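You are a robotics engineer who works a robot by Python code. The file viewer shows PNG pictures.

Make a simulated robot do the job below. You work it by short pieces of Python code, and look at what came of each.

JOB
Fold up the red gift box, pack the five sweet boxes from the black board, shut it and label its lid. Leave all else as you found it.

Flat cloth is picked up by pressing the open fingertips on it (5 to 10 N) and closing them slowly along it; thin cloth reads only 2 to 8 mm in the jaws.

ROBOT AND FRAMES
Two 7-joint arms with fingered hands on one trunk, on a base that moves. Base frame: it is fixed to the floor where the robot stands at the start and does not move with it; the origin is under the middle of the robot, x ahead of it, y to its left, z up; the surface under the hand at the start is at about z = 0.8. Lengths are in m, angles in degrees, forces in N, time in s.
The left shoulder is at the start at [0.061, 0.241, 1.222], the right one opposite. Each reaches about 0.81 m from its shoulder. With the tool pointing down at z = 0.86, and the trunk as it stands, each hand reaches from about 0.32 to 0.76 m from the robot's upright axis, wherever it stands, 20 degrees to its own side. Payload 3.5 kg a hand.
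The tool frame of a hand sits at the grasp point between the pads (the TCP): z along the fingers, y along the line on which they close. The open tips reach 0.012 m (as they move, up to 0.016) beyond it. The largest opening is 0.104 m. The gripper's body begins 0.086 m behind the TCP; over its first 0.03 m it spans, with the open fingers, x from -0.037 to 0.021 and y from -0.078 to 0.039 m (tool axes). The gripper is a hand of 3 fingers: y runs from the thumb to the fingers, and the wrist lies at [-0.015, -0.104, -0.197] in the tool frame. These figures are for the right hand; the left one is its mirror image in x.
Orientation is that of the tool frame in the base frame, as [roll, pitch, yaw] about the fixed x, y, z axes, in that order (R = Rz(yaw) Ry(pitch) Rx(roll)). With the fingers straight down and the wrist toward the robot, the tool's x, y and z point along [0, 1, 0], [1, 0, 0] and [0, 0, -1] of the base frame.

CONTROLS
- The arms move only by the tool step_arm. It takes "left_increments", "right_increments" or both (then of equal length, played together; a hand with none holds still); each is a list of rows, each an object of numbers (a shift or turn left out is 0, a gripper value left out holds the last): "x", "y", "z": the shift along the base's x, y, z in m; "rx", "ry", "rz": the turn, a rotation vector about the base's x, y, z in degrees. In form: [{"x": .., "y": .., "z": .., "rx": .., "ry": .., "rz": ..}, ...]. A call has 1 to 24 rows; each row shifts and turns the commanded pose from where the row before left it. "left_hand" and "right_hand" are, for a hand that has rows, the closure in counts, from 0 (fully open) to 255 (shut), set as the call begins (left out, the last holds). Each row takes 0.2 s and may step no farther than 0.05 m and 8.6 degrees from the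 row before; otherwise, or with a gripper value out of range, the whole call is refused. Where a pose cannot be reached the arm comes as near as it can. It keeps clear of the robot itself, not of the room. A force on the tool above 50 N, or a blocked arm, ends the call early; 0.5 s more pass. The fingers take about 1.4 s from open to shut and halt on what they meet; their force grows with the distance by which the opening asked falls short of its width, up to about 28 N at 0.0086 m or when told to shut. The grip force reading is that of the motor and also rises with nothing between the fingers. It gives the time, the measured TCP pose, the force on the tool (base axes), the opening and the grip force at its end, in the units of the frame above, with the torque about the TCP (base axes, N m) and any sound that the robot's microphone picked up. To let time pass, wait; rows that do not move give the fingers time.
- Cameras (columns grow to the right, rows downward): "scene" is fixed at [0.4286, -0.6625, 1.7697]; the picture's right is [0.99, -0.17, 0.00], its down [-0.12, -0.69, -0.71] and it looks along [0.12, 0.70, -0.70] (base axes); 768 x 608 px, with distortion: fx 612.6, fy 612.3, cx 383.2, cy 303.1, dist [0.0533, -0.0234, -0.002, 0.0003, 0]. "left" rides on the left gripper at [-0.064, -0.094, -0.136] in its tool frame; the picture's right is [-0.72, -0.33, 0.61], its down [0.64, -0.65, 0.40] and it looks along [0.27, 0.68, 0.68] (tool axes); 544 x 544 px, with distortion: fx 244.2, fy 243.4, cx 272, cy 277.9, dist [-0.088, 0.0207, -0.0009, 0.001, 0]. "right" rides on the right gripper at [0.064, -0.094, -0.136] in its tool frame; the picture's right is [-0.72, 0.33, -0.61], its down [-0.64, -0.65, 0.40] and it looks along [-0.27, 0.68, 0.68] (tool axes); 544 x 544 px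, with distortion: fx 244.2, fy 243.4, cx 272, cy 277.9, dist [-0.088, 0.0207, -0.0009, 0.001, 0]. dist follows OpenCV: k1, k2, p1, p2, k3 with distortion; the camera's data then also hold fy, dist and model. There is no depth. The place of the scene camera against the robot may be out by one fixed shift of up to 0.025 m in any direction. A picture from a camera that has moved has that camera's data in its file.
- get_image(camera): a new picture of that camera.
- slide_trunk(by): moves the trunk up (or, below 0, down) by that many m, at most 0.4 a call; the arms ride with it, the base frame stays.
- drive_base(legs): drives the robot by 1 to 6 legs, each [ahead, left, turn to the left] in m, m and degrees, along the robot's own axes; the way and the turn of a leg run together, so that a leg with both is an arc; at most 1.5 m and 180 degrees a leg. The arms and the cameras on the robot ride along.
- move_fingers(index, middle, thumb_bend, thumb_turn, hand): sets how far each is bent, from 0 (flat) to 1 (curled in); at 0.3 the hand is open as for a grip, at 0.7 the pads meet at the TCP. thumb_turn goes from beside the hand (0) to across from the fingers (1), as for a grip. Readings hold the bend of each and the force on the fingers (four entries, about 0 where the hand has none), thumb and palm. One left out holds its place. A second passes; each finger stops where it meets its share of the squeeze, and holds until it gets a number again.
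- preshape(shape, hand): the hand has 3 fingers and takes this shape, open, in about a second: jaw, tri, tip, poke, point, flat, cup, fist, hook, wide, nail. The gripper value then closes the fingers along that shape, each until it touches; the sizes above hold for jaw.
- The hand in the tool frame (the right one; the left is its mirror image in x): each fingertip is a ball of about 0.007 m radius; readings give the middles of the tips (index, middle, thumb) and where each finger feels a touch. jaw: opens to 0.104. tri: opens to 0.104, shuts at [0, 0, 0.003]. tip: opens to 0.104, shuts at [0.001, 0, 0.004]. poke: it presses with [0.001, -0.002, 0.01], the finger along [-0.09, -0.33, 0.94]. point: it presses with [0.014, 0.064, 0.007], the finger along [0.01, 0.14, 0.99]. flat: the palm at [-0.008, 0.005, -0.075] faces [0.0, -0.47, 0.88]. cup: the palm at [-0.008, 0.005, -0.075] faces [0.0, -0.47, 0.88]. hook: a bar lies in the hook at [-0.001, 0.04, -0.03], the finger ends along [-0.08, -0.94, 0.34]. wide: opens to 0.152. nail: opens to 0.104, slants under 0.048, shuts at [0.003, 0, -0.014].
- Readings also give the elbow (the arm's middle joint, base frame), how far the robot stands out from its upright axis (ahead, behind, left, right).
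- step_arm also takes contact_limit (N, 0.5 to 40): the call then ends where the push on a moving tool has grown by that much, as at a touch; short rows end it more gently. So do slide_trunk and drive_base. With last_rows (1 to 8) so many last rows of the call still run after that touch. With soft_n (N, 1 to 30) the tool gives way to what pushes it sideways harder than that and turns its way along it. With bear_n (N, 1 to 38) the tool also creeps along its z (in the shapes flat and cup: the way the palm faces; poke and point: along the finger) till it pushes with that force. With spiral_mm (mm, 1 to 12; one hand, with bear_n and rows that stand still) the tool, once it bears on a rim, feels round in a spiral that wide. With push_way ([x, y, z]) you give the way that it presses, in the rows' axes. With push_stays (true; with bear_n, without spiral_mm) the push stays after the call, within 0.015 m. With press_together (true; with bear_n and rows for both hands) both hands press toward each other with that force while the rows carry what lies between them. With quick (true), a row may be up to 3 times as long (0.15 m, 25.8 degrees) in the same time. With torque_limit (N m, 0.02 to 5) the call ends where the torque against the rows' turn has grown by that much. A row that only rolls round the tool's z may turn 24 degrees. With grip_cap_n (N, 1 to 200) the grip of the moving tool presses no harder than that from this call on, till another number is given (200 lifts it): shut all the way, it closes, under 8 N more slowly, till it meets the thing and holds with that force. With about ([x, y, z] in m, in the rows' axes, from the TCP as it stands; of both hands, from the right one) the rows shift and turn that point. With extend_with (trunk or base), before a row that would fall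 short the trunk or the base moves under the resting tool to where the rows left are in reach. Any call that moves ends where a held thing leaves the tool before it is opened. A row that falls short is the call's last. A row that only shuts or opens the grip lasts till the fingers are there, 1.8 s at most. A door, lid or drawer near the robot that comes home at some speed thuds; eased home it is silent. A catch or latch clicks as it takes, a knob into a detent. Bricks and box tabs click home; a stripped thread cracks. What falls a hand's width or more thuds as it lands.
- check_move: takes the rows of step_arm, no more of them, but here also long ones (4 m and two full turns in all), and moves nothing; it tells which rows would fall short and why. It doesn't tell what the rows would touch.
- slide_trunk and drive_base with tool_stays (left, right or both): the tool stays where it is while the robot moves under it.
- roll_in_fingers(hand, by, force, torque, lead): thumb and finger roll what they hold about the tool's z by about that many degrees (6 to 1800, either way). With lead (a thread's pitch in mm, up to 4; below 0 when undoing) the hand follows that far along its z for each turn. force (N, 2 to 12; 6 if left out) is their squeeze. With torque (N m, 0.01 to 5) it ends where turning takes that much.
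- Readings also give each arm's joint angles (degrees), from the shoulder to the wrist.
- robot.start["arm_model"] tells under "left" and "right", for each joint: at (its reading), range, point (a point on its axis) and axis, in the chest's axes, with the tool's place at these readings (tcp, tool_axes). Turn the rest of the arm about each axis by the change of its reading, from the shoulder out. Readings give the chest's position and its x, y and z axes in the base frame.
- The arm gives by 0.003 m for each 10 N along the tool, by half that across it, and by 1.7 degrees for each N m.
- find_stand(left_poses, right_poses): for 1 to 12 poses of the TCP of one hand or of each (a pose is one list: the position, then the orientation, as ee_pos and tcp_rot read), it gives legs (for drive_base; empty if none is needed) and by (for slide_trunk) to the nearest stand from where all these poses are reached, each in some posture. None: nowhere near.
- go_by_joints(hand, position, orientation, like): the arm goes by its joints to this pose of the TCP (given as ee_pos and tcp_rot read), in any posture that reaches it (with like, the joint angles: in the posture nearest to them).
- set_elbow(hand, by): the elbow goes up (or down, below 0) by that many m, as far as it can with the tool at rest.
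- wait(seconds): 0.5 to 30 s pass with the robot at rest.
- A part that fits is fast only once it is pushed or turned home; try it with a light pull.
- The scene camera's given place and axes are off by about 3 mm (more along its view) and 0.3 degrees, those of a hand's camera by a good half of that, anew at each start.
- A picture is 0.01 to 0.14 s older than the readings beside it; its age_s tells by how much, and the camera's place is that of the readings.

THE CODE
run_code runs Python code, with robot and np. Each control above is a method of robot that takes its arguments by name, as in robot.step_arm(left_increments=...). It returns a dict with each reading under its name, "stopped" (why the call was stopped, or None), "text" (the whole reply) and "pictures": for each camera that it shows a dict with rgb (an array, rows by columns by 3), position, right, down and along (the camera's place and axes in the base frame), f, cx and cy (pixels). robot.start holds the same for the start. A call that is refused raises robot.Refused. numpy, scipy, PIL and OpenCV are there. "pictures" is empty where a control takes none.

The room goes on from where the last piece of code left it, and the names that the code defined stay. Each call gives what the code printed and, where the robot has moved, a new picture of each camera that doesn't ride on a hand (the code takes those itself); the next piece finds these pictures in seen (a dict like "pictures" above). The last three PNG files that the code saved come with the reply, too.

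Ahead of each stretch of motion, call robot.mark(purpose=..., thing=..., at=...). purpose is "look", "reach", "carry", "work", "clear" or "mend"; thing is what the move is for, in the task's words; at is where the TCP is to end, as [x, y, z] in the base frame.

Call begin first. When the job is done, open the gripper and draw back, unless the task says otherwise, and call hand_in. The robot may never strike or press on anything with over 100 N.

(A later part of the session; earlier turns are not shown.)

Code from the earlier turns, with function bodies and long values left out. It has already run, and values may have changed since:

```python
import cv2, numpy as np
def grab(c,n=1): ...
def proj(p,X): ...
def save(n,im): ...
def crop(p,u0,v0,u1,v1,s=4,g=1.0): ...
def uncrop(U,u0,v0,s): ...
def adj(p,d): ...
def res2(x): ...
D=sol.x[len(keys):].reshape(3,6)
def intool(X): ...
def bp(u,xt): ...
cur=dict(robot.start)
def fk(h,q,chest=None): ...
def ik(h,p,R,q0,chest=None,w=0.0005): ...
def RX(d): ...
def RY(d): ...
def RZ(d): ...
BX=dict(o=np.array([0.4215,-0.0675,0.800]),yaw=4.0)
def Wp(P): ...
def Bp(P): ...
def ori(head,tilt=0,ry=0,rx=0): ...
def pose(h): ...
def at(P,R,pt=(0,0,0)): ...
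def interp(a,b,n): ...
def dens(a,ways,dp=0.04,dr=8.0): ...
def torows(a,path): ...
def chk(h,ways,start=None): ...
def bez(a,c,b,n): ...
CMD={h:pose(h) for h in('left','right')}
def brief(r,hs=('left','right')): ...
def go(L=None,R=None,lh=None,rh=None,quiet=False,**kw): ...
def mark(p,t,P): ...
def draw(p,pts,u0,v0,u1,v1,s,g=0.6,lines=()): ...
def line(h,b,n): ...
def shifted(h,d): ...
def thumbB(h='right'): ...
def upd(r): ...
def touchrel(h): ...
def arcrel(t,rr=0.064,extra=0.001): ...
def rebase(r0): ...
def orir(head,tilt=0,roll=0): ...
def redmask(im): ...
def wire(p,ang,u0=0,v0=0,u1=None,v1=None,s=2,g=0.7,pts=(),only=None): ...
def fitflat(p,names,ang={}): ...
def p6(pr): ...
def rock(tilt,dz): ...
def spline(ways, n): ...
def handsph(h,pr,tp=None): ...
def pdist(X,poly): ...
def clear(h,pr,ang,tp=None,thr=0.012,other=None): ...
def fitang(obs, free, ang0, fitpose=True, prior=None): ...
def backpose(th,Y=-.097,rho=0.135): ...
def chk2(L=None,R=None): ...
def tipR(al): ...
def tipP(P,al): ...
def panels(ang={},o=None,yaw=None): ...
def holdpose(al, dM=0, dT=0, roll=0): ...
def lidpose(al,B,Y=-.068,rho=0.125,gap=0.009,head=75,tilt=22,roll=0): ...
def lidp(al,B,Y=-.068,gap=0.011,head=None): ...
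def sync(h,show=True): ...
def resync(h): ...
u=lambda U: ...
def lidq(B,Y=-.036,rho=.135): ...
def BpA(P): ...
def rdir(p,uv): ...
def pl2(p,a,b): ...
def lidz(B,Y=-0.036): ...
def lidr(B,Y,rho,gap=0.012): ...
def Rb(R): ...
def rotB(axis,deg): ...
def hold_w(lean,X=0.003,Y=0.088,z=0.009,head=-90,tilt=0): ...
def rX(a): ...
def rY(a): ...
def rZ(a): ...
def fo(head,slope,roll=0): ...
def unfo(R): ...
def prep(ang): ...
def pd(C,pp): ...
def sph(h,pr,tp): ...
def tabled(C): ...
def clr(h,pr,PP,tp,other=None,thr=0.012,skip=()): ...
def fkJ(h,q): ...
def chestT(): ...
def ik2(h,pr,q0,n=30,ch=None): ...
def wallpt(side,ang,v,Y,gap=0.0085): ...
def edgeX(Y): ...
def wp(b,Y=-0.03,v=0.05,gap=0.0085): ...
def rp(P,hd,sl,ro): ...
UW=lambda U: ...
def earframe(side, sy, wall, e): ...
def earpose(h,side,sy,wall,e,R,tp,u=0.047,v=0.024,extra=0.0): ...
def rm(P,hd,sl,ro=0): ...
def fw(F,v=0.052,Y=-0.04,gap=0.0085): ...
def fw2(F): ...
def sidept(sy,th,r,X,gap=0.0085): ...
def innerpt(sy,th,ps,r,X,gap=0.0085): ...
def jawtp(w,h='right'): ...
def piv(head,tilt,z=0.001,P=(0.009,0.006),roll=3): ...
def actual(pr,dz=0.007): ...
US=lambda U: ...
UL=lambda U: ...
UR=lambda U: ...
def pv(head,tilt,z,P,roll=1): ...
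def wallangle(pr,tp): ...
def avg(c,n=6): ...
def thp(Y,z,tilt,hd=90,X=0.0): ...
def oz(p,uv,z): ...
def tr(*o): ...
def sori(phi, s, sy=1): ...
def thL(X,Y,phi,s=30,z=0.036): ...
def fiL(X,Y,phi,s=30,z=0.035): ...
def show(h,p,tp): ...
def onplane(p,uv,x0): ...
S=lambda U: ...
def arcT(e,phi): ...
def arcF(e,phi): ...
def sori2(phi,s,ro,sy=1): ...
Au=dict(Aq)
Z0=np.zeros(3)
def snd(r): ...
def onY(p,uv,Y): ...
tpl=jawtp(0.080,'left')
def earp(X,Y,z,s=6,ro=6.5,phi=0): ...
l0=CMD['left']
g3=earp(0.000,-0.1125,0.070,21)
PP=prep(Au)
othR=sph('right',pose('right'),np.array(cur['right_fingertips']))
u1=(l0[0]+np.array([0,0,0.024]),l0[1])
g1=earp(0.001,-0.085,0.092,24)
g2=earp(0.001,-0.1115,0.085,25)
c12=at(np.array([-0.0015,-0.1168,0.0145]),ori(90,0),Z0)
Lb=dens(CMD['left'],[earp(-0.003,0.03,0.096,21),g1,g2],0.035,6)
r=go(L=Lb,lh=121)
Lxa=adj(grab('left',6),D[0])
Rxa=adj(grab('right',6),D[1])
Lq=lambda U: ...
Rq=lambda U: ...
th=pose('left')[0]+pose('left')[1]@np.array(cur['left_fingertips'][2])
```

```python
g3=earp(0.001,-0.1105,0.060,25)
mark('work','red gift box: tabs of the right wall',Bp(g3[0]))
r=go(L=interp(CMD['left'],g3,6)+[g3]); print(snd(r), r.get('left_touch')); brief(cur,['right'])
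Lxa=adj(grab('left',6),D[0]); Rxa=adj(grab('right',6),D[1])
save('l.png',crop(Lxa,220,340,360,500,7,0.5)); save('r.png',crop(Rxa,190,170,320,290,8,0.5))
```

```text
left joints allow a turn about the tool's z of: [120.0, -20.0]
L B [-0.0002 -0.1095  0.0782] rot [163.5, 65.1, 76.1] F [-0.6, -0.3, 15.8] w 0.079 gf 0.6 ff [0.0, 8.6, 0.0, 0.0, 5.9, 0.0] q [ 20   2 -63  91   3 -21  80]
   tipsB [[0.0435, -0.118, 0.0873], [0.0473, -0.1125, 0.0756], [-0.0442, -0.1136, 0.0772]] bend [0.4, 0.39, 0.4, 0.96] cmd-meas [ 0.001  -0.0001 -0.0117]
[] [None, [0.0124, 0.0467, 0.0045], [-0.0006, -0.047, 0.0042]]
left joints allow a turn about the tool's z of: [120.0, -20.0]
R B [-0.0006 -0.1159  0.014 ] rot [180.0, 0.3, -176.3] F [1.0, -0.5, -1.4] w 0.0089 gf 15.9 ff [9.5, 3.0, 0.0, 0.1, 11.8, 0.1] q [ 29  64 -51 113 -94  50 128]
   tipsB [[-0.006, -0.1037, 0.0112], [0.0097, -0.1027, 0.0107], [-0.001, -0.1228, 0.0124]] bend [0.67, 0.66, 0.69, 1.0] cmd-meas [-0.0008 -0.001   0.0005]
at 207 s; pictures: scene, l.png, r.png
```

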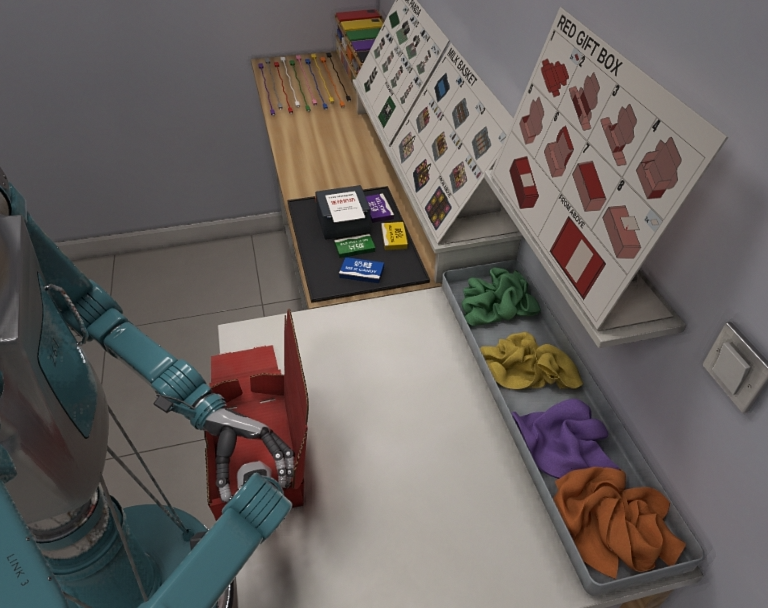

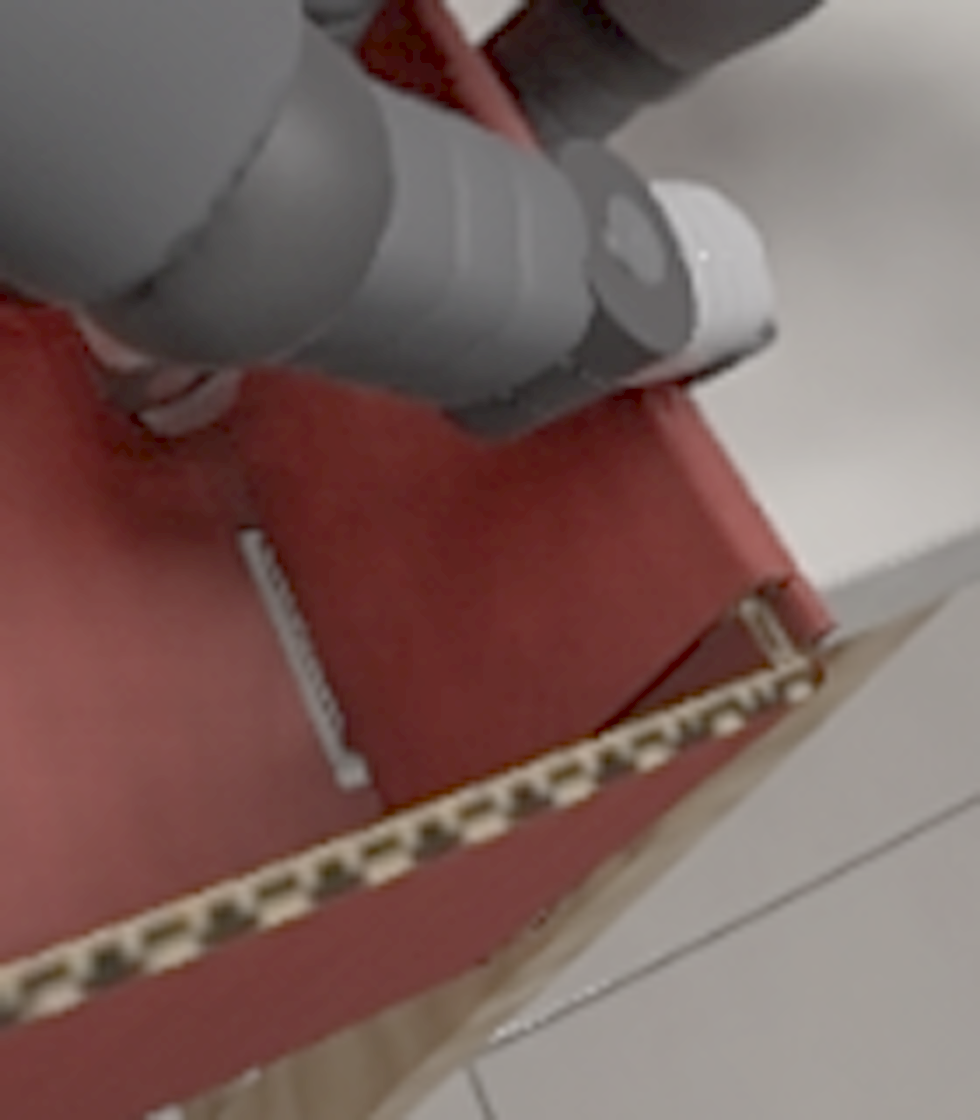

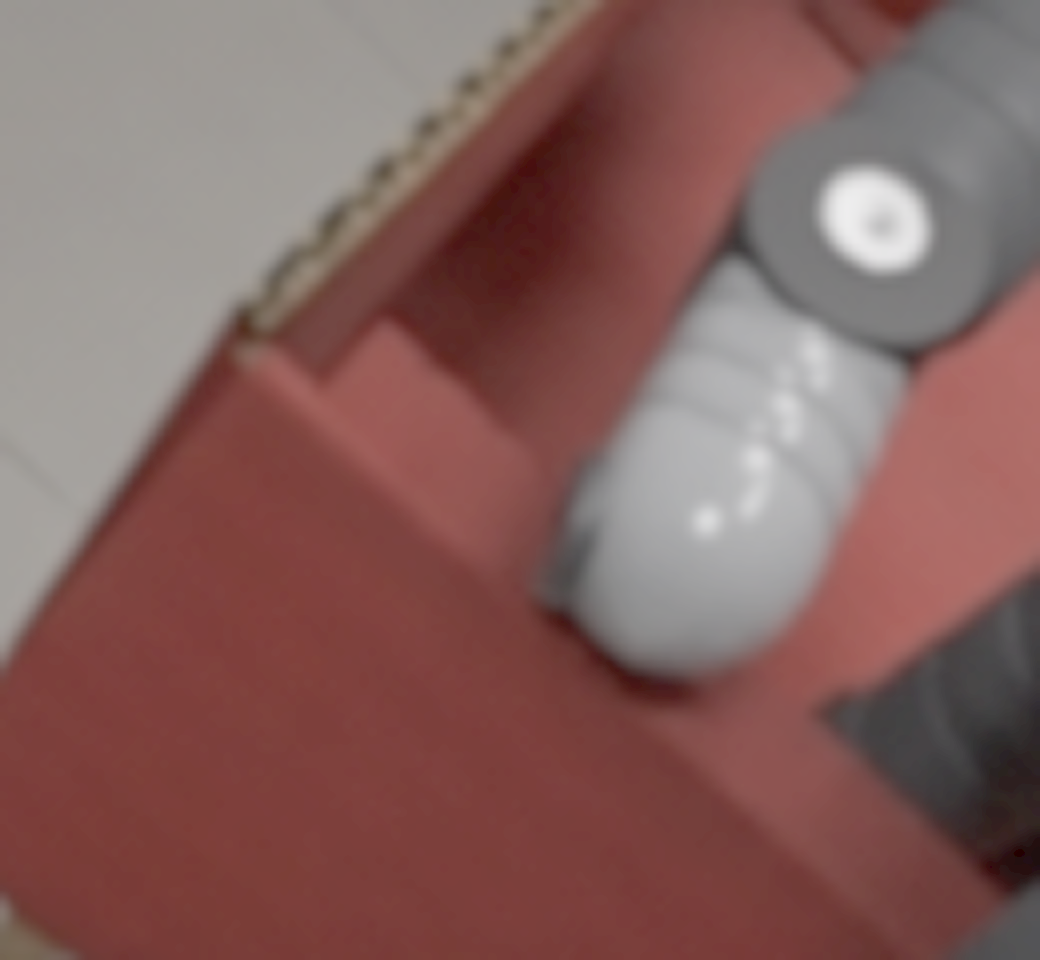

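```python
g4=earp(0.001,-0.1090,0.078,25); g5=earp(0.001,-0.1068,0.0765,25); g6=earp(0.001,-0.1058,0.052,25)
r=go(R=[CMD['right']],rh=255,grip_cap_n=4,quiet=True); print(snd(r),r.get('stopped'))
r=go(L=interp(CMD['left'],g4,2)+[g5]+interp(g5,g6,5)+[g6]); print(snd(r), r.get('left_touch')); brief(cur,['right'])
Lxa=adj(grab('left',6),D[0]); Rxa=adj(grab('right',6),D[1])
save('l.png',crop(Lxa,220,340,360,500,7,0.5)); save('r.png',crop(Rxa,190,170,320,290,8,0.5))
```

```text
[] None
left joints allow a turn about the tool's z of: [110.0, -20.0] | heard: click, click
L B [ 0.0009 -0.1065  0.0777] rot [162.1, 65.8, 74.2] F [-1.1, 2.7, 30.0] w 0.0782 gf 0.0 ff [0.0, 16.4, 0.0, 0.0, 14.3, 0.0] q [ 21   3 -63  91   5 -19  79]
   tipsB [[0.0469, -0.1154, 0.0868], [0.0483, -0.1096, 0.0749], [-0.0444, -0.1088, 0.0754]] bend [0.39, 0.4, 0.4, 0.97] cmd-meas [-0.0002  0.0015 -0.0192]
['heard: click, click'] [None, [0.0122, 0.0479, 0.0113], [0.0002, -0.0507, 0.0103]]
left joints allow a turn about the tool's z of: [110.0, -20.0] | heard: click, click
R B [-0.0021 -0.116   0.0152] rot [-179.9, 0.4, -176.2] F [1.5, -1.2, 1.4] w 0.0087 gf 4.4 ff [2.7, 0.0, 0.0, 0.0, 3.1, 0.1] q [ 29  64 -51 113 -94  50 128]
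   tipsB [[-0.008, -0.1043, 0.0104], [0.0089, -0.1021, 0.0119], [-0.0019, -0.1255, 0.012]] bend [0.67, 0.65, 0.69, 1.0] cmd-meas [ 0.0006 -0.0008 -0.0007]
at 210 s; pictures: scene, l.png, r.png
```

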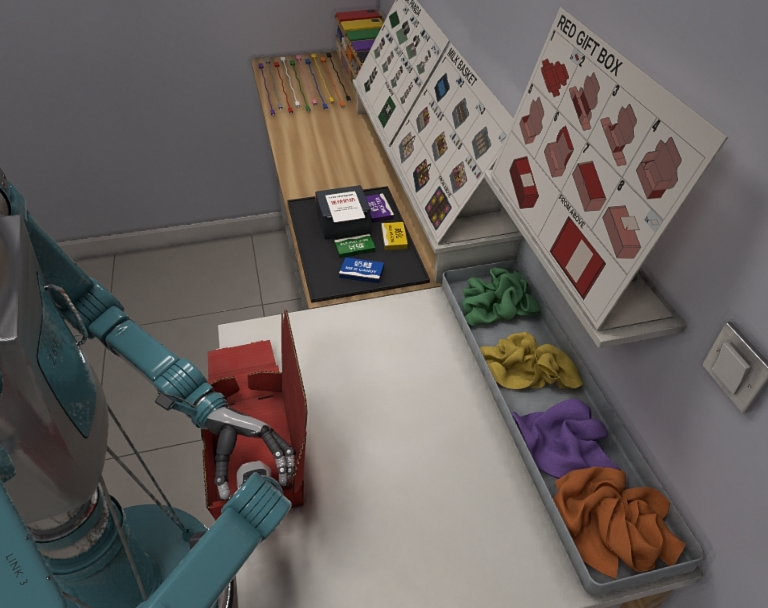

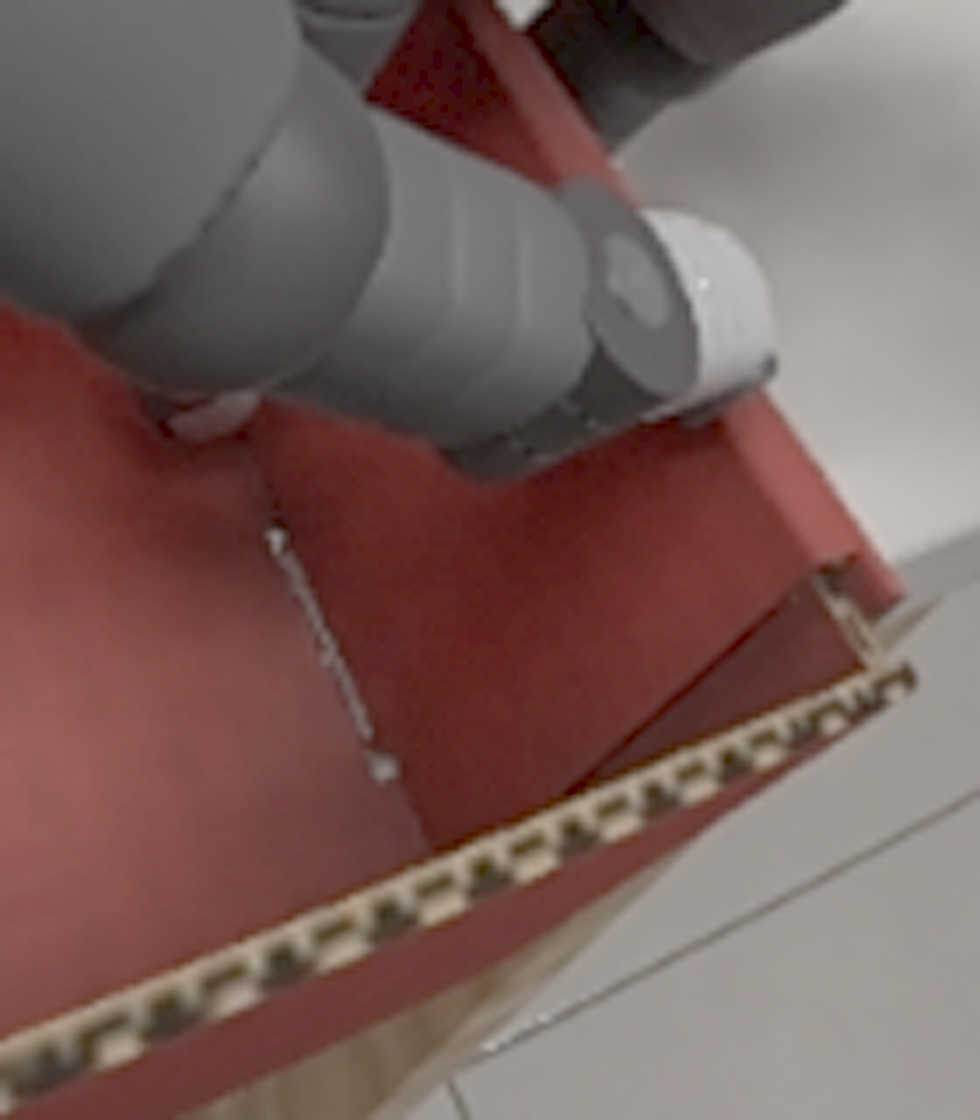

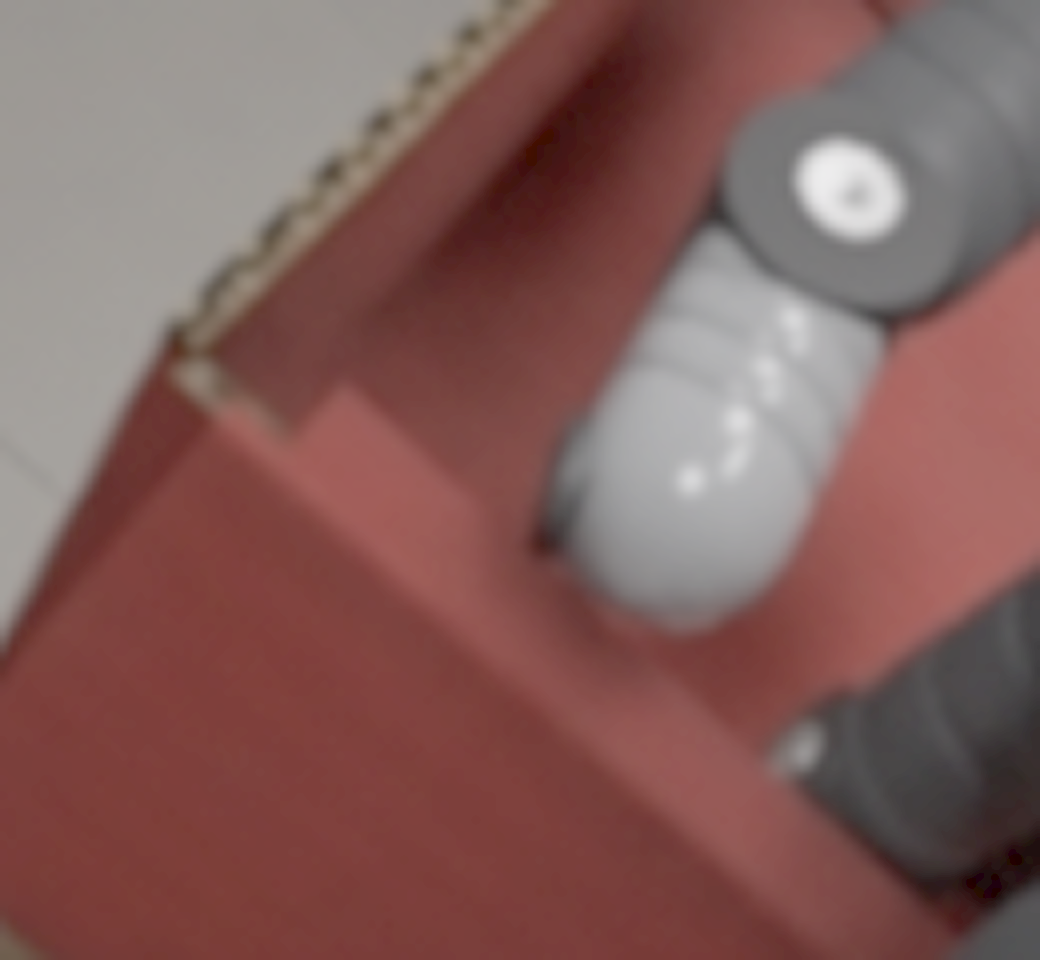

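```python
h1=earp(0.001,-0.106,0.088,25); h2=earp(-0.002,-0.06,0.098,25); h3=earp(-0.004,0.10,0.105,22)
Ls=interp(CMD['left'],h1,3)+dens(h1,[h2,h3],0.04,6)
mark('clear','red gift box: right wall',Bp(h3[0]))
r=go(L=Ls); print(snd(r)); brief(cur,['right'])
Sx=adj(grab('scene',6),D[2]); Lxa=adj(grab('left',6),D[0]); Rxa=adj(grab('right',6),D[1])
Au.update(F=84,B=87,BeL=78,FeL=78,iR=180)
save('s.png',wire(Sx,Au,170,300,350,540,4.5,0.7))
save('l.png',wire(Lxa,Au,140,60,544,544,2.2,0.6))
save('r.png',wire(Rxa,Au,150,100,420,400,3.5,0.6))
```

```text
left joints allow a turn about the tool's z of: [360.0, -150.0]
L B [-0.0053  0.1002  0.1135] rot [164.1, 67.3, 76.9] F [-0.5, 0.6, -0.2] w 0.0795 gf 0.0 ff [0.0, 0.0, 0.1, 0.0, 0.1, 0.1] q [ 26  42 -62 116  27 -10  82]
   tipsB [[0.041, 0.0921, 0.1218], [0.0428, 0.0981, 0.1064], [-0.0531, 0.099, 0.1075]] bend [0.39, 0.39, 0.4, 0.99] cmd-meas [ 0.001   0.0011 -0.0021]
[]
left joints allow a turn about the tool's z of: [360.0, -150.0]
R B [-0.0011 -0.116   0.0141] rot [179.9, 0.3, -176.1] F [-0.4, 0.9, 0.5] w 0.0073 gf 3.5 ff [2.7, 1.0, 0.1, 0.1, 2.8, 0.0] q [ 29  64 -51 113 -94  50 128]
   tipsB [[-0.0074, -0.1031, 0.0098], [0.0102, -0.1011, 0.0099], [-0.0009, -0.1236, 0.0107]] bend [0.66, 0.65, 0.7, 1.0] cmd-meas [-0.0004 -0.0008  0.0004]
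at 213 s; pictures: scene, s.png, l.png, r.png
```

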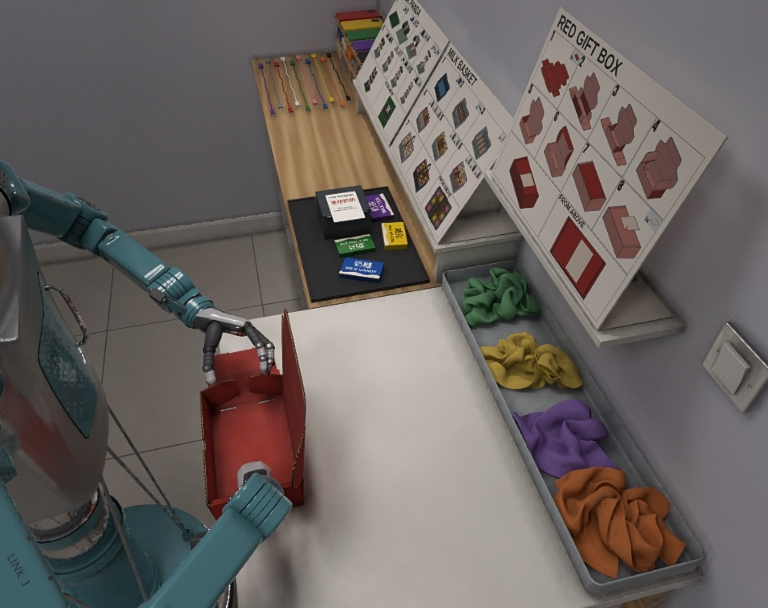

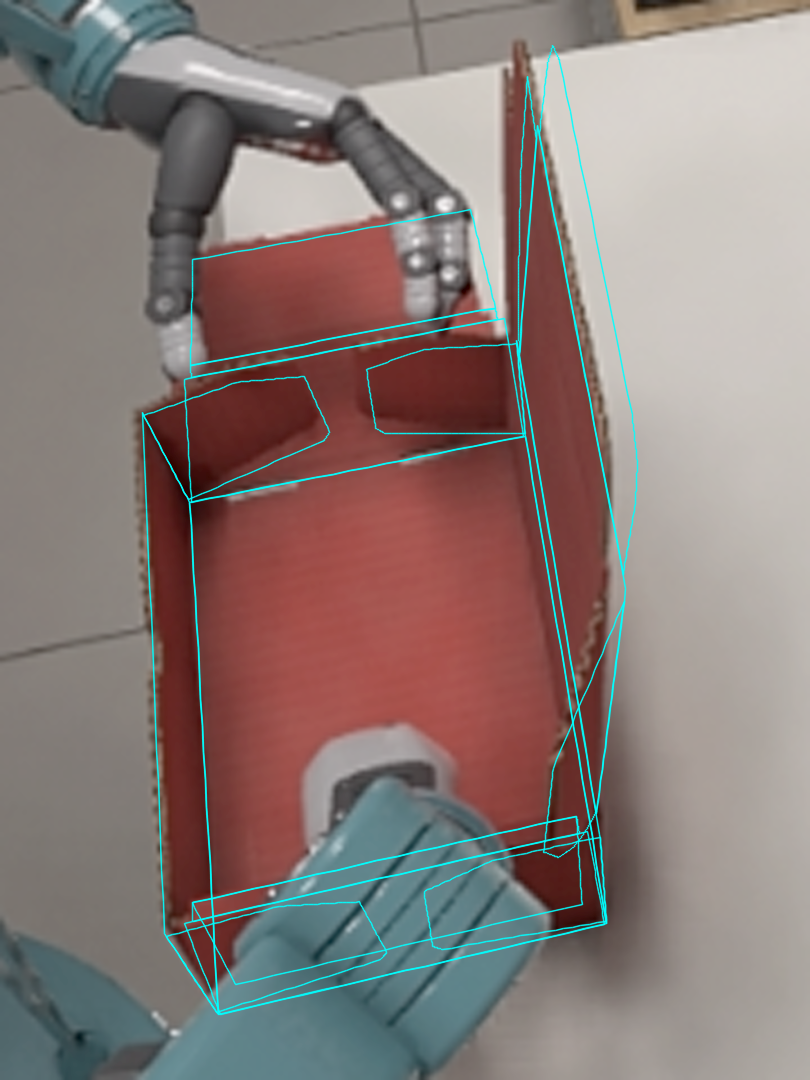

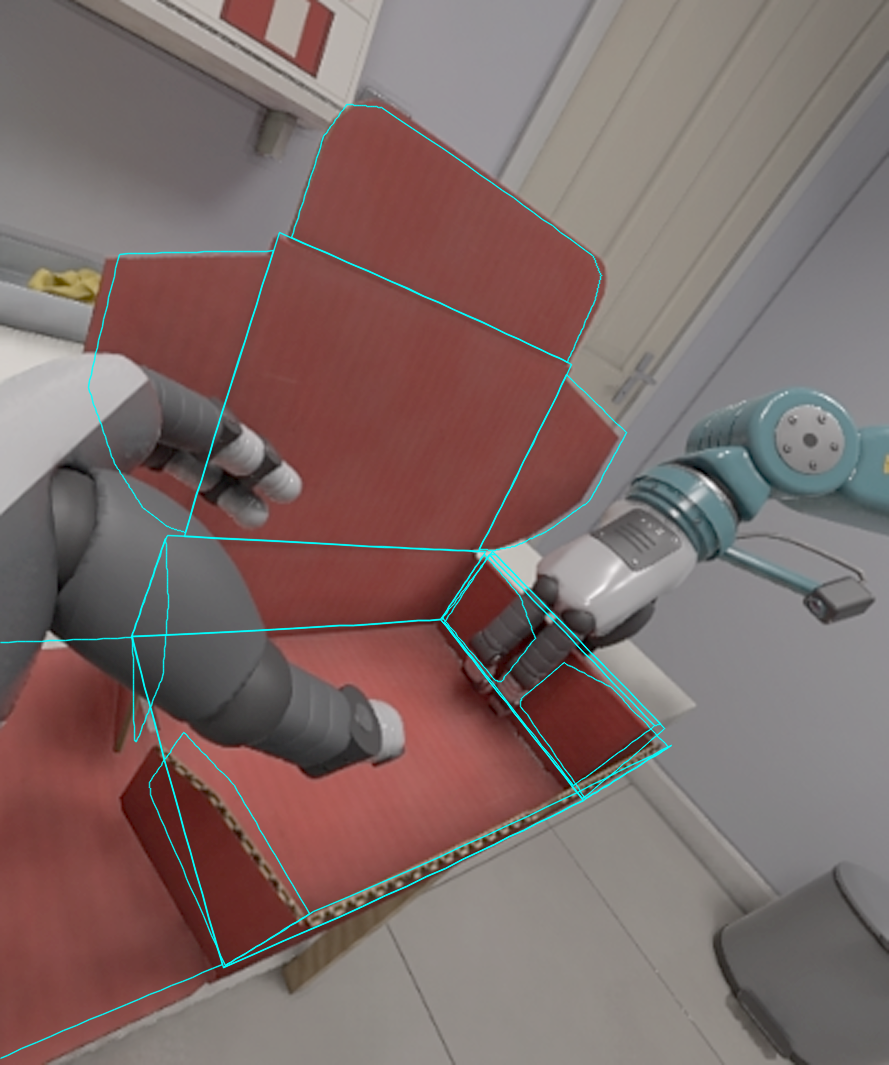

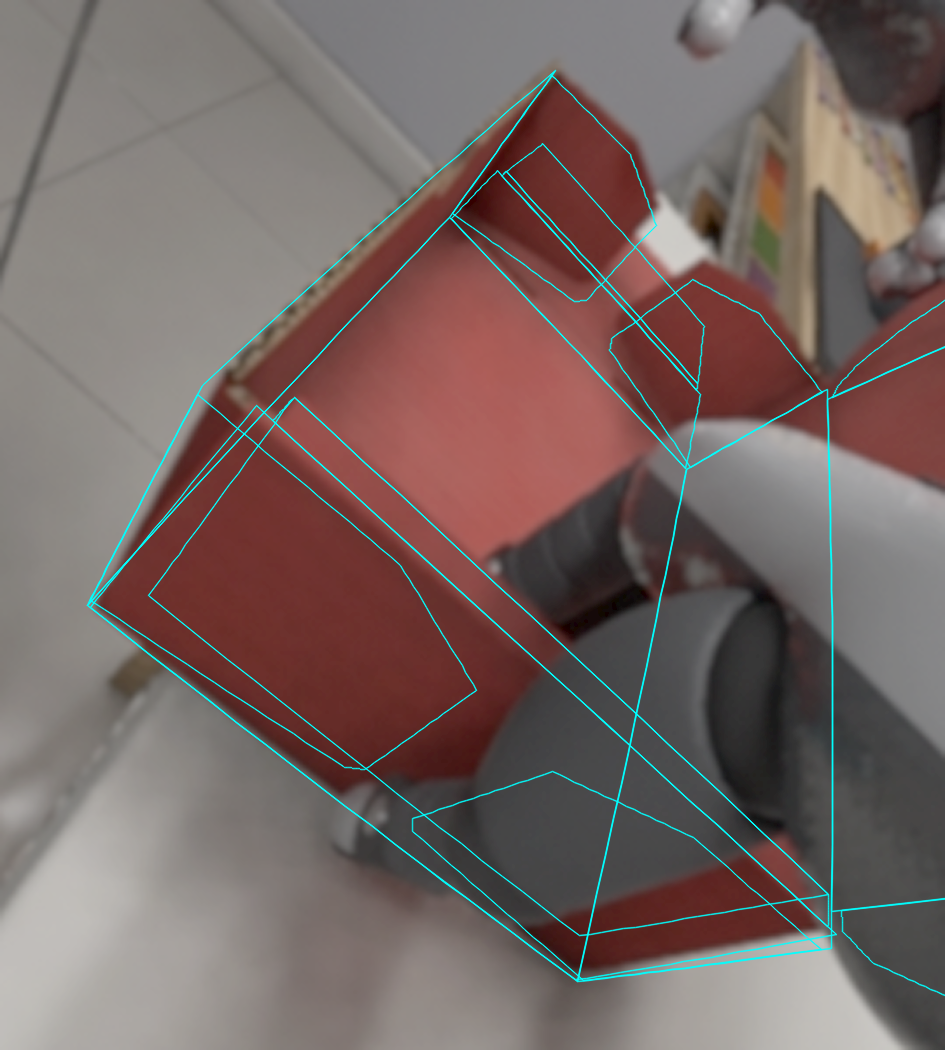

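```python
S=lambda U: uncrop(U,170,300,4.5); Lq=lambda U: uncrop(U,140,60,2.2); Rq=lambda U: uncrop(U,150,100,3.5)
obs=[(Sx,'F',1,S((139,409))),(Sx,'B',1,S((503,337))),(Sx,'oR',0,S((603,922))),(Sx,'F',2,S((171,927))),(Sx,'F',0,S((184,497))),
(Lxa,'F',1,Lq((308,924))),(Lxa,'F',0,Lq((217,975))),(Lxa,'F',2,Lq((660,745))),(Lxa,'lid',1,Lq((275,237))),(Lxa,'lid',2,Lq((570,364))),(Lxa,'FeL',3,Lq((155,745))),
(Rxa,'oR',3,Rq((90,603))),(Rxa,'oR',0,Rq((577,975))),(Rxa,'F',1,Rq((555,66))),(Sx,'BeL',3,S((356,356))),(Sx,'FeL',3,S((291,362)))]
res=fitang(obs,['B','lid','F','FeL','BeL'],Au)
Au=dict(res[0]); BX['o']=res[1]; BX['yaw']=float(res[2])
print([ (Y,round(edgeX(Y),4)) for Y in (-0.116,0,0.116,0.18,0.25)])
brief(cur)
```

```text
{'B': 91.1, 'lid': -11.8, 'BeL': 70.1, 'BeR': 92.0, 'dR': 31.6, 'dL': -5.1, 'tuck': -1.6, 'F': 84.4, 'FeR': 92.0, 'FeL': 70.6, 'oR': 90.0, 'iR': 180.0} [ 0.3076 -0.0352  0.8005] 4.39 res [0.1 0.6 1.2 1.4 0.5 2.6 0.8 4.1 2.1 0.2 0.9 1.6 1.9 0.3 0.7 0.6]
[(-0.116, np.float64(-0.0495)), (0, np.float64(-0.0483)), (0.116, np.float64(-0.0472)), (0.18, np.float64(-0.0466)), (0.25, np.float64(-0.0459))]
left joints allow a turn about the tool's z of: [360.0, -150.0]
L B [-0.0038  0.0978  0.1135] rot [164.1, 67.3, 76.9] F [-0.5, 0.6, -0.2] w 0.0795 gf 0.0 ff [0.0, 0.0, 0.1, 0.0, 0.1, 0.1] q [ 26  42 -62 116  27 -10  82]
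   tipsB [[0.0424, 0.0893, 0.1218], [0.0442, 0.0954, 0.1064], [-0.0516, 0.0969, 0.1075]] bend [0.39, 0.39, 0.4, 0.99] cmd-meas [ 0.001   0.0011 -0.0021]
R B [-0.001  -0.1185  0.0141] rot [179.9, 0.3, -176.1] F [-0.4, 0.9, 0.5] w 0.0073 gf 3.5 ff [2.7, 1.0, 0.1, 0.1, 2.8, 0.0] q [ 29  64 -51 113 -94  50 128]
   tipsB [[-0.0073, -0.1055, 0.0098], [0.0103, -0.1036, 0.0099], [-0.0009, -0.1261, 0.0107]] bend [0.66, 0.65, 0.7, 1.0] cmd-meas [-0.0004 -0.0008  0.0004]
at 213 s; pictures: none, as the robot has not moved
```

```python
k1=earp(-0.003,0.140,0.100,23); k2=earp(-0.003,0.160,0.072,25); k3=earp(-0.003,0.150,0.040,25); k4=earp(-0.003,0.130,0.035,25); k5=earp(-0.003,0.079,0.035,25); k6=earp(-0.003,0.145,0.038,25)
Ls=dens(CMD['left'],[k1,k2,k3],0.025,6)+[k4]+interp(k4,k5,4)+[k5]+interp(k5,k6,3)
PP=prep(Au)
for p in Ls[:8]: print(show('left',p,tpl),clr('left',p,PP,tpl,thr=0.008))
print(len(Ls),chk2(L=Ls))
mark('work','red gift box: left ears',Bp(k5[0]))
r=go(R=[CMD['right']],rh=255,grip_cap_n=24,quiet=True); print(snd(r),r.get('stopped'))
r=go(L=Ls); print(snd(r)); brief(cur,['right'])
Sx=adj(grab('scene',6),D[2]); Lxa=adj(grab('left',6),D[0])
Au.update(BeL=85,FeL=85)
save('s.png',wire(Sx,Au,170,300,350,540,4.5,0.7))
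save('l.png',wire(Lxa,Au,140,60,544,544,2.2,0.6))
```

```text
[[0.043, 0.112, 0.118], [0.045, 0.118, 0.102], [-0.05, 0.119, 0.103]] {}
[[0.043, 0.133, 0.115], [0.045, 0.14, 0.1], [-0.051, 0.14, 0.1]] {}
[[0.043, 0.143, 0.101], [0.045, 0.15, 0.086], [-0.051, 0.15, 0.086]] {}
[[0.043, 0.152, 0.087], [0.045, 0.16, 0.072], [-0.051, 0.16, 0.072]] {}
[[0.043, 0.147, 0.071], [0.045, 0.155, 0.056], [-0.051, 0.155, 0.056]] {}
[[0.043, 0.142, 0.055], [0.045, 0.15, 0.04], [-0.051, 0.15, 0.04]] {}
[[0.043, 0.122, 0.05], [0.045, 0.13, 0.035], [-0.051, 0.13, 0.035]] {'idx-BeL': -5, 'mid-BeL': -3, 'thb-FeL': -3}
[[0.043, 0.11, 0.05], [0.045, 0.117, 0.035], [-0.051, 0.118, 0.035]] {'idx-BeL': -6, 'mid-BeL': -5, 'thb-FeL': -8}
15 every row is in reach
left fingertips at the last pose, as now bent (base frame): [[0.339, 0.106, 0.854], [0.34, 0.113, 0.838], [0.245, 0.107, 0.839]]
[] None
left joints allow a turn about the tool's z of: [360.0, -200.0]
L B [-0.0032  0.1477  0.0447] rot [166.9, 64.1, 79.8] F [0.5, 0.6, -0.6] w 0.0798 gf 0.0 ff [0.0, 0.0, 0.0, 0.0, 0.0, 0.0] q [ 30  47 -71 105  31   3  77]
   tipsB [[0.0431, 0.1391, 0.0523], [0.0448, 0.146, 0.0373], [-0.051, 0.1469, 0.0388]] bend [0.39, 0.39, 0.4, 0.99] cmd-meas [ 0.0001 -0.0018 -0.0002]
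[]
left joints allow a turn about the tool's z of: [360.0, -200.0]
R B [-0.001  -0.1184  0.0137] rot [179.9, 0.3, -176.1] F [-0.2, -0.1, -0.5] w 0.007 gf 24.0 ff [15.8, 6.4, 0.0, 0.0, 21.2, 0.0] q [ 29  64 -51 113 -94  50 128]
   tipsB [[-0.0034, -0.1056, 0.0107], [0.0101, -0.1057, 0.0103], [-0.0016, -0.1238, 0.0115]] bend [0.67, 0.67, 0.7, 1.0] cmd-meas [-0.0004 -0.0009  0.0008]
at 217 s; pictures: scene, s.png, l.png
```

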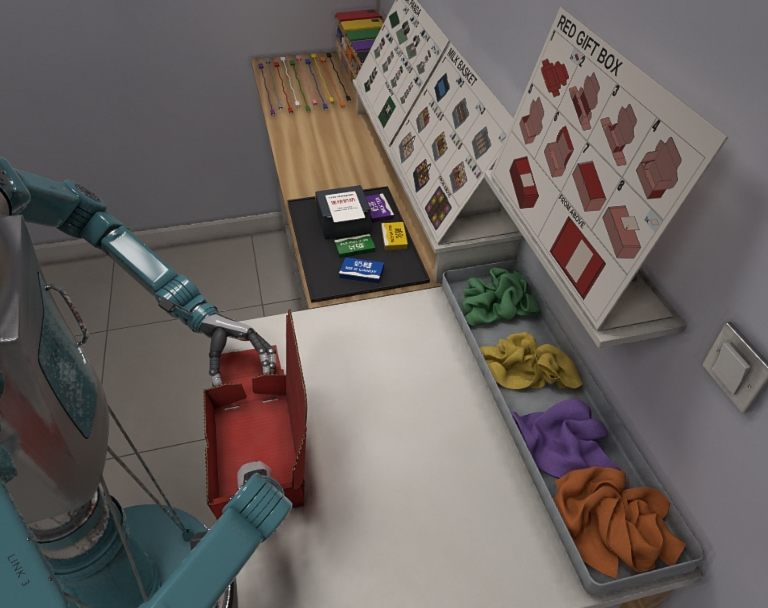

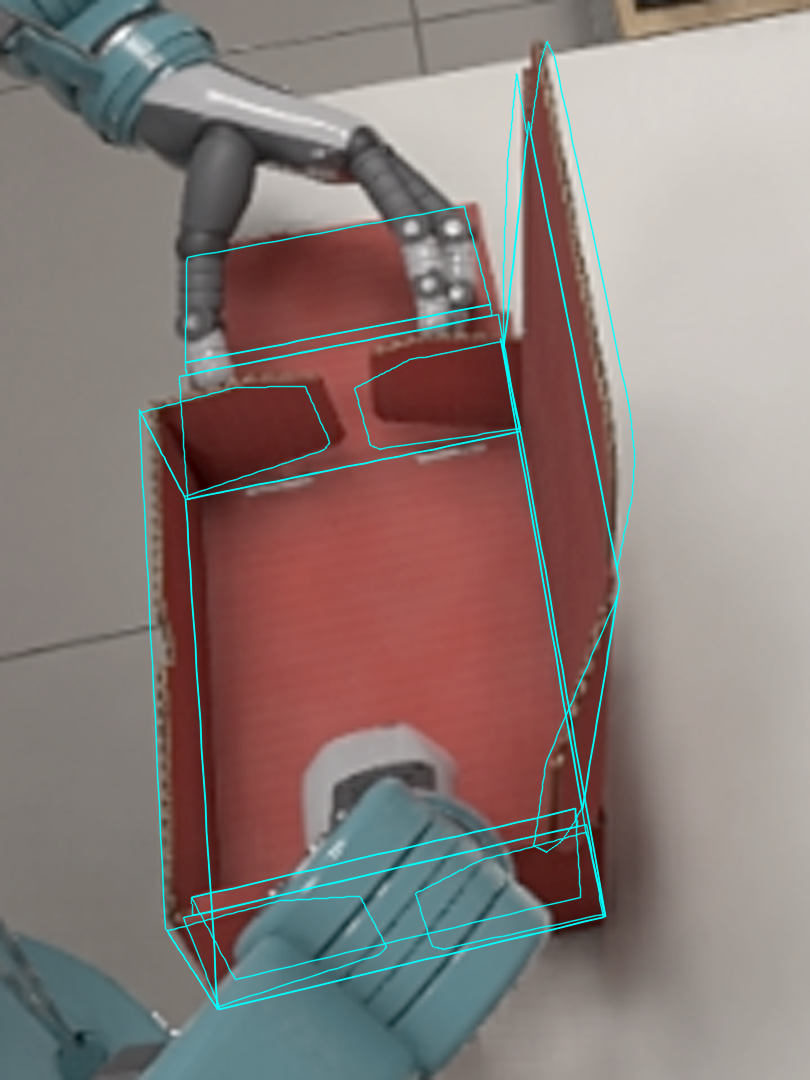

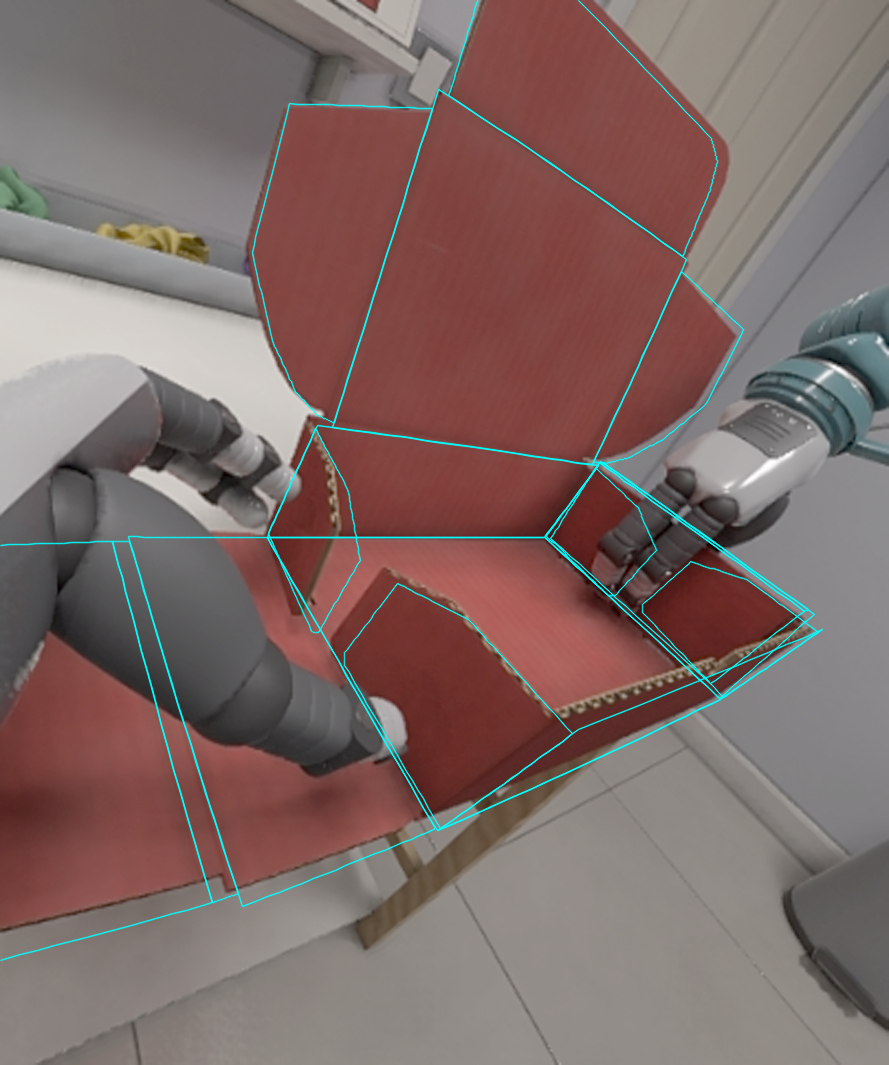

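```python
pc=pose('right')[0].copy()
def rotBX(d,pc):
    BX['o']=pc+RZ(d)@(BX['o']-pc); BX['o'][2]=0.8005; BX['yaw']+=d
rotBX(-1.5,pc); r0=CMD['right']; r1=(r0[0],RZ(7)@r0[1]); rotBX(7,pc)
print(BX,[ (Y,round(edgeX(Y),4)) for Y in (-0.116,0,0.116,0.18,0.25,0.35)])
TW=np.array([[-0.006,0.066,-0.001],[0.011,0.066,-0.001],[0,-0.066,-0.002]])
def th2(P,phi,s,ro): return at(np.array(P,float),sori2(phi,s,ro),TW[2])
n1=th2((-0.045,0.205,0.050),15,20,8); n2=th2((-0.075,0.245,0.030),36,10,14); n3=th2((-0.088,0.250,-0.010),48,3,18)
n4=th2((-0.040,0.238,-0.011),48,3,18)
Ls=dens(CMD['left'],[n1,n2,n3],0.03,7)
Rs=[r0,r0]+interp(r0,r1,5); Rs+=[r1]*(len(Ls)-len(Rs))
PP=prep(Au)
for p in Ls+[n4]: print(show('left',p,TW),clr('left',p,PP,TW,thr=0.008))
def lift(th,r,X=-0.040,phi=48,s=3,ro=18): return th2(sidept(1,th,r,X,0.0095),phi,s,ro)
LF=[lift(t,0.118,s=3+t*0.12,ro=18+t*0.1) for t in (0,15,30,45,60,75,88)]
print(chk2(L=Ls,R=Rs)); print(chk2(L=[n3,n4]+LF))
for p in LF: print(show('left',p,TW))
```

```text
{'o': array([ 0.2962999 , -0.03650734,  0.8005    ]), 'yaw': 9.885660877964057} [(-0.116, np.float64(-0.0495)), (0, np.float64(-0.0372)), (0.116, np.float64(-0.0249)), (0.18, np.float64(-0.0181)), (0.25, np.float64(-0.0106)), (0.35, np.float64(-0.0))]
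[[0.086, 0.166, 0.062], [0.088, 0.173, 0.047], [-0.044, 0.172, 0.042]] {}
[[0.085, 0.198, 0.068], [0.086, 0.204, 0.052], [-0.045, 0.189, 0.046]] {}
[[0.083, 0.23, 0.073], [0.084, 0.236, 0.057], [-0.045, 0.205, 0.05]] {}
[[0.071, 0.251, 0.072], [0.072, 0.257, 0.056], [-0.053, 0.215, 0.045]] {}
[[0.058, 0.272, 0.07], [0.06, 0.277, 0.054], [-0.061, 0.225, 0.039]] {}
[[0.045, 0.293, 0.069], [0.047, 0.298, 0.053], [-0.068, 0.235, 0.035]] {}
[[0.032, 0.313, 0.067], [0.034, 0.318, 0.051], [-0.075, 0.245, 0.03]] {}
[[0.021, 0.322, 0.057], [0.023, 0.327, 0.041], [-0.08, 0.246, 0.016]] {}
[[0.009, 0.331, 0.047], [0.012, 0.336, 0.031], [-0.084, 0.248, 0.003]] {}
[[-0.003, 0.34, 0.036], [0.0, 0.344, 0.02], [-0.088, 0.25, -0.01]] {}
[[0.045, 0.328, 0.035], [0.048, 0.332, 0.019], [-0.04, 0.238, -0.011]] {'thbP-iL': 1, 'thb-iL': -1, 'midP-table': 7}
every row is in reach
left fingertips at the last pose, as now bent (base frame): [[0.228, 0.281, 0.831], [0.23, 0.286, 0.815], [0.179, 0.207, 0.796]]
right fingertips at the last pose, as now bent (base frame): [[0.31, -0.143, 0.812], [0.324, -0.14, 0.812], [0.316, -0.16, 0.813]]
every row is in reach
left fingertips at the last pose, as now bent (base frame): [[0.302, 0.158, 0.973], [0.303, 0.166, 0.958], [0.248, 0.095, 0.926]]
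[[0.045, 0.323, 0.038], [0.048, 0.328, 0.022], [-0.04, 0.234, -0.008]]
[[0.046, 0.32, 0.072], [0.049, 0.325, 0.056], [-0.04, 0.232, 0.023]]
[[0.046, 0.308, 0.104], [0.049, 0.314, 0.089], [-0.04, 0.223, 0.052]]
[[0.047, 0.289, 0.133], [0.05, 0.295, 0.118], [-0.04, 0.206, 0.078]]
[[0.048, 0.263, 0.157], [0.05, 0.27, 0.141], [-0.04, 0.183, 0.099]]
[[0.048, 0.233, 0.173], [0.051, 0.24, 0.158], [-0.04, 0.156, 0.113]]
[[0.049, 0.204, 0.182], [0.052, 0.212, 0.167], [-0.04, 0.129, 0.119]]
at 217 s; pictures: scene
```

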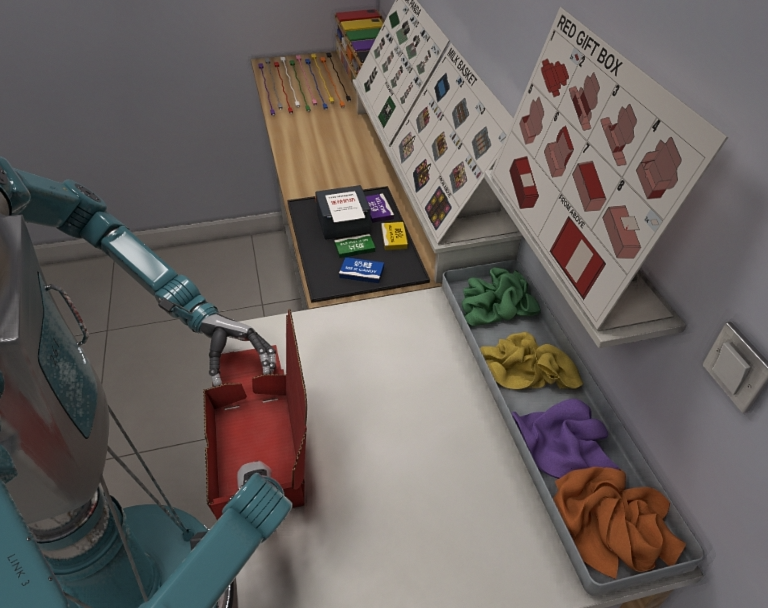

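```python
mark('reach','red gift box: left side panel',Bp(n3[0]))
r=go(L=Ls,R=Rs,lh=60); print(snd(r)); print(cur['left_fingertips'])
Sx=adj(grab('scene',6),D[2]); Lxa=adj(grab('left',6),D[0])
Au.update(BeL=80,FeL=83,B=87,lid=-6,F=85)
save('s.png',wire(Sx,Au,130,290,340,540,4.2,0.7))
save('l.png',wire(Lxa,Au,140,60,544,544,2.2,0.6))
```

```text
left joints allow a turn about the tool's z of: [360.0, -240.0] | right joints allow a turn about the tool's z of: [30.0, -250.0]
L B [-0.0436  0.295   0.0102] rot [100.5, 71.7, 67.7] F [0.1, 0.1, 0.3] w 0.1139 gf 0.1 ff [0.0, 0.0, 0.0, 0.1, 0.0, 0.1] q [-28  16 -15  90  18  46  63]
   tipsB [[-0.0035, 0.3339, 0.0349], [0.0009, 0.3427, 0.0202], [-0.0875, 0.2508, -0.0096]] bend [0.28, 0.27, 0.13, 0.97] cmd-meas [-0.     -0.0004  0.0001]
R B [-0.0011 -0.1184  0.0135] rot [179.9, 0.2, -169.2] F [0.5, -0.2, -0.4] w 0.0074 gf 24.1 ff [14.5, 7.0, 0.0, 0.0, 21.2, 0.1] q [ 31  62 -52 111 -90  56 120]
   tipsB [[-0.0072, -0.1065, 0.0101], [0.0097, -0.1054, 0.0101], [-0.0015, -0.1238, 0.0113]] bend [0.67, 0.67, 0.7, 1.0] cmd-meas [-0.0003 -0.0009  0.001 ]
[]
[[-0.0064, 0.0607, 0.0022], [0.0106, 0.0652, 0.0004], [-0.0003, -0.0653, -0.0018]]
at 220 s; pictures: scene, s.png, l.png
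```

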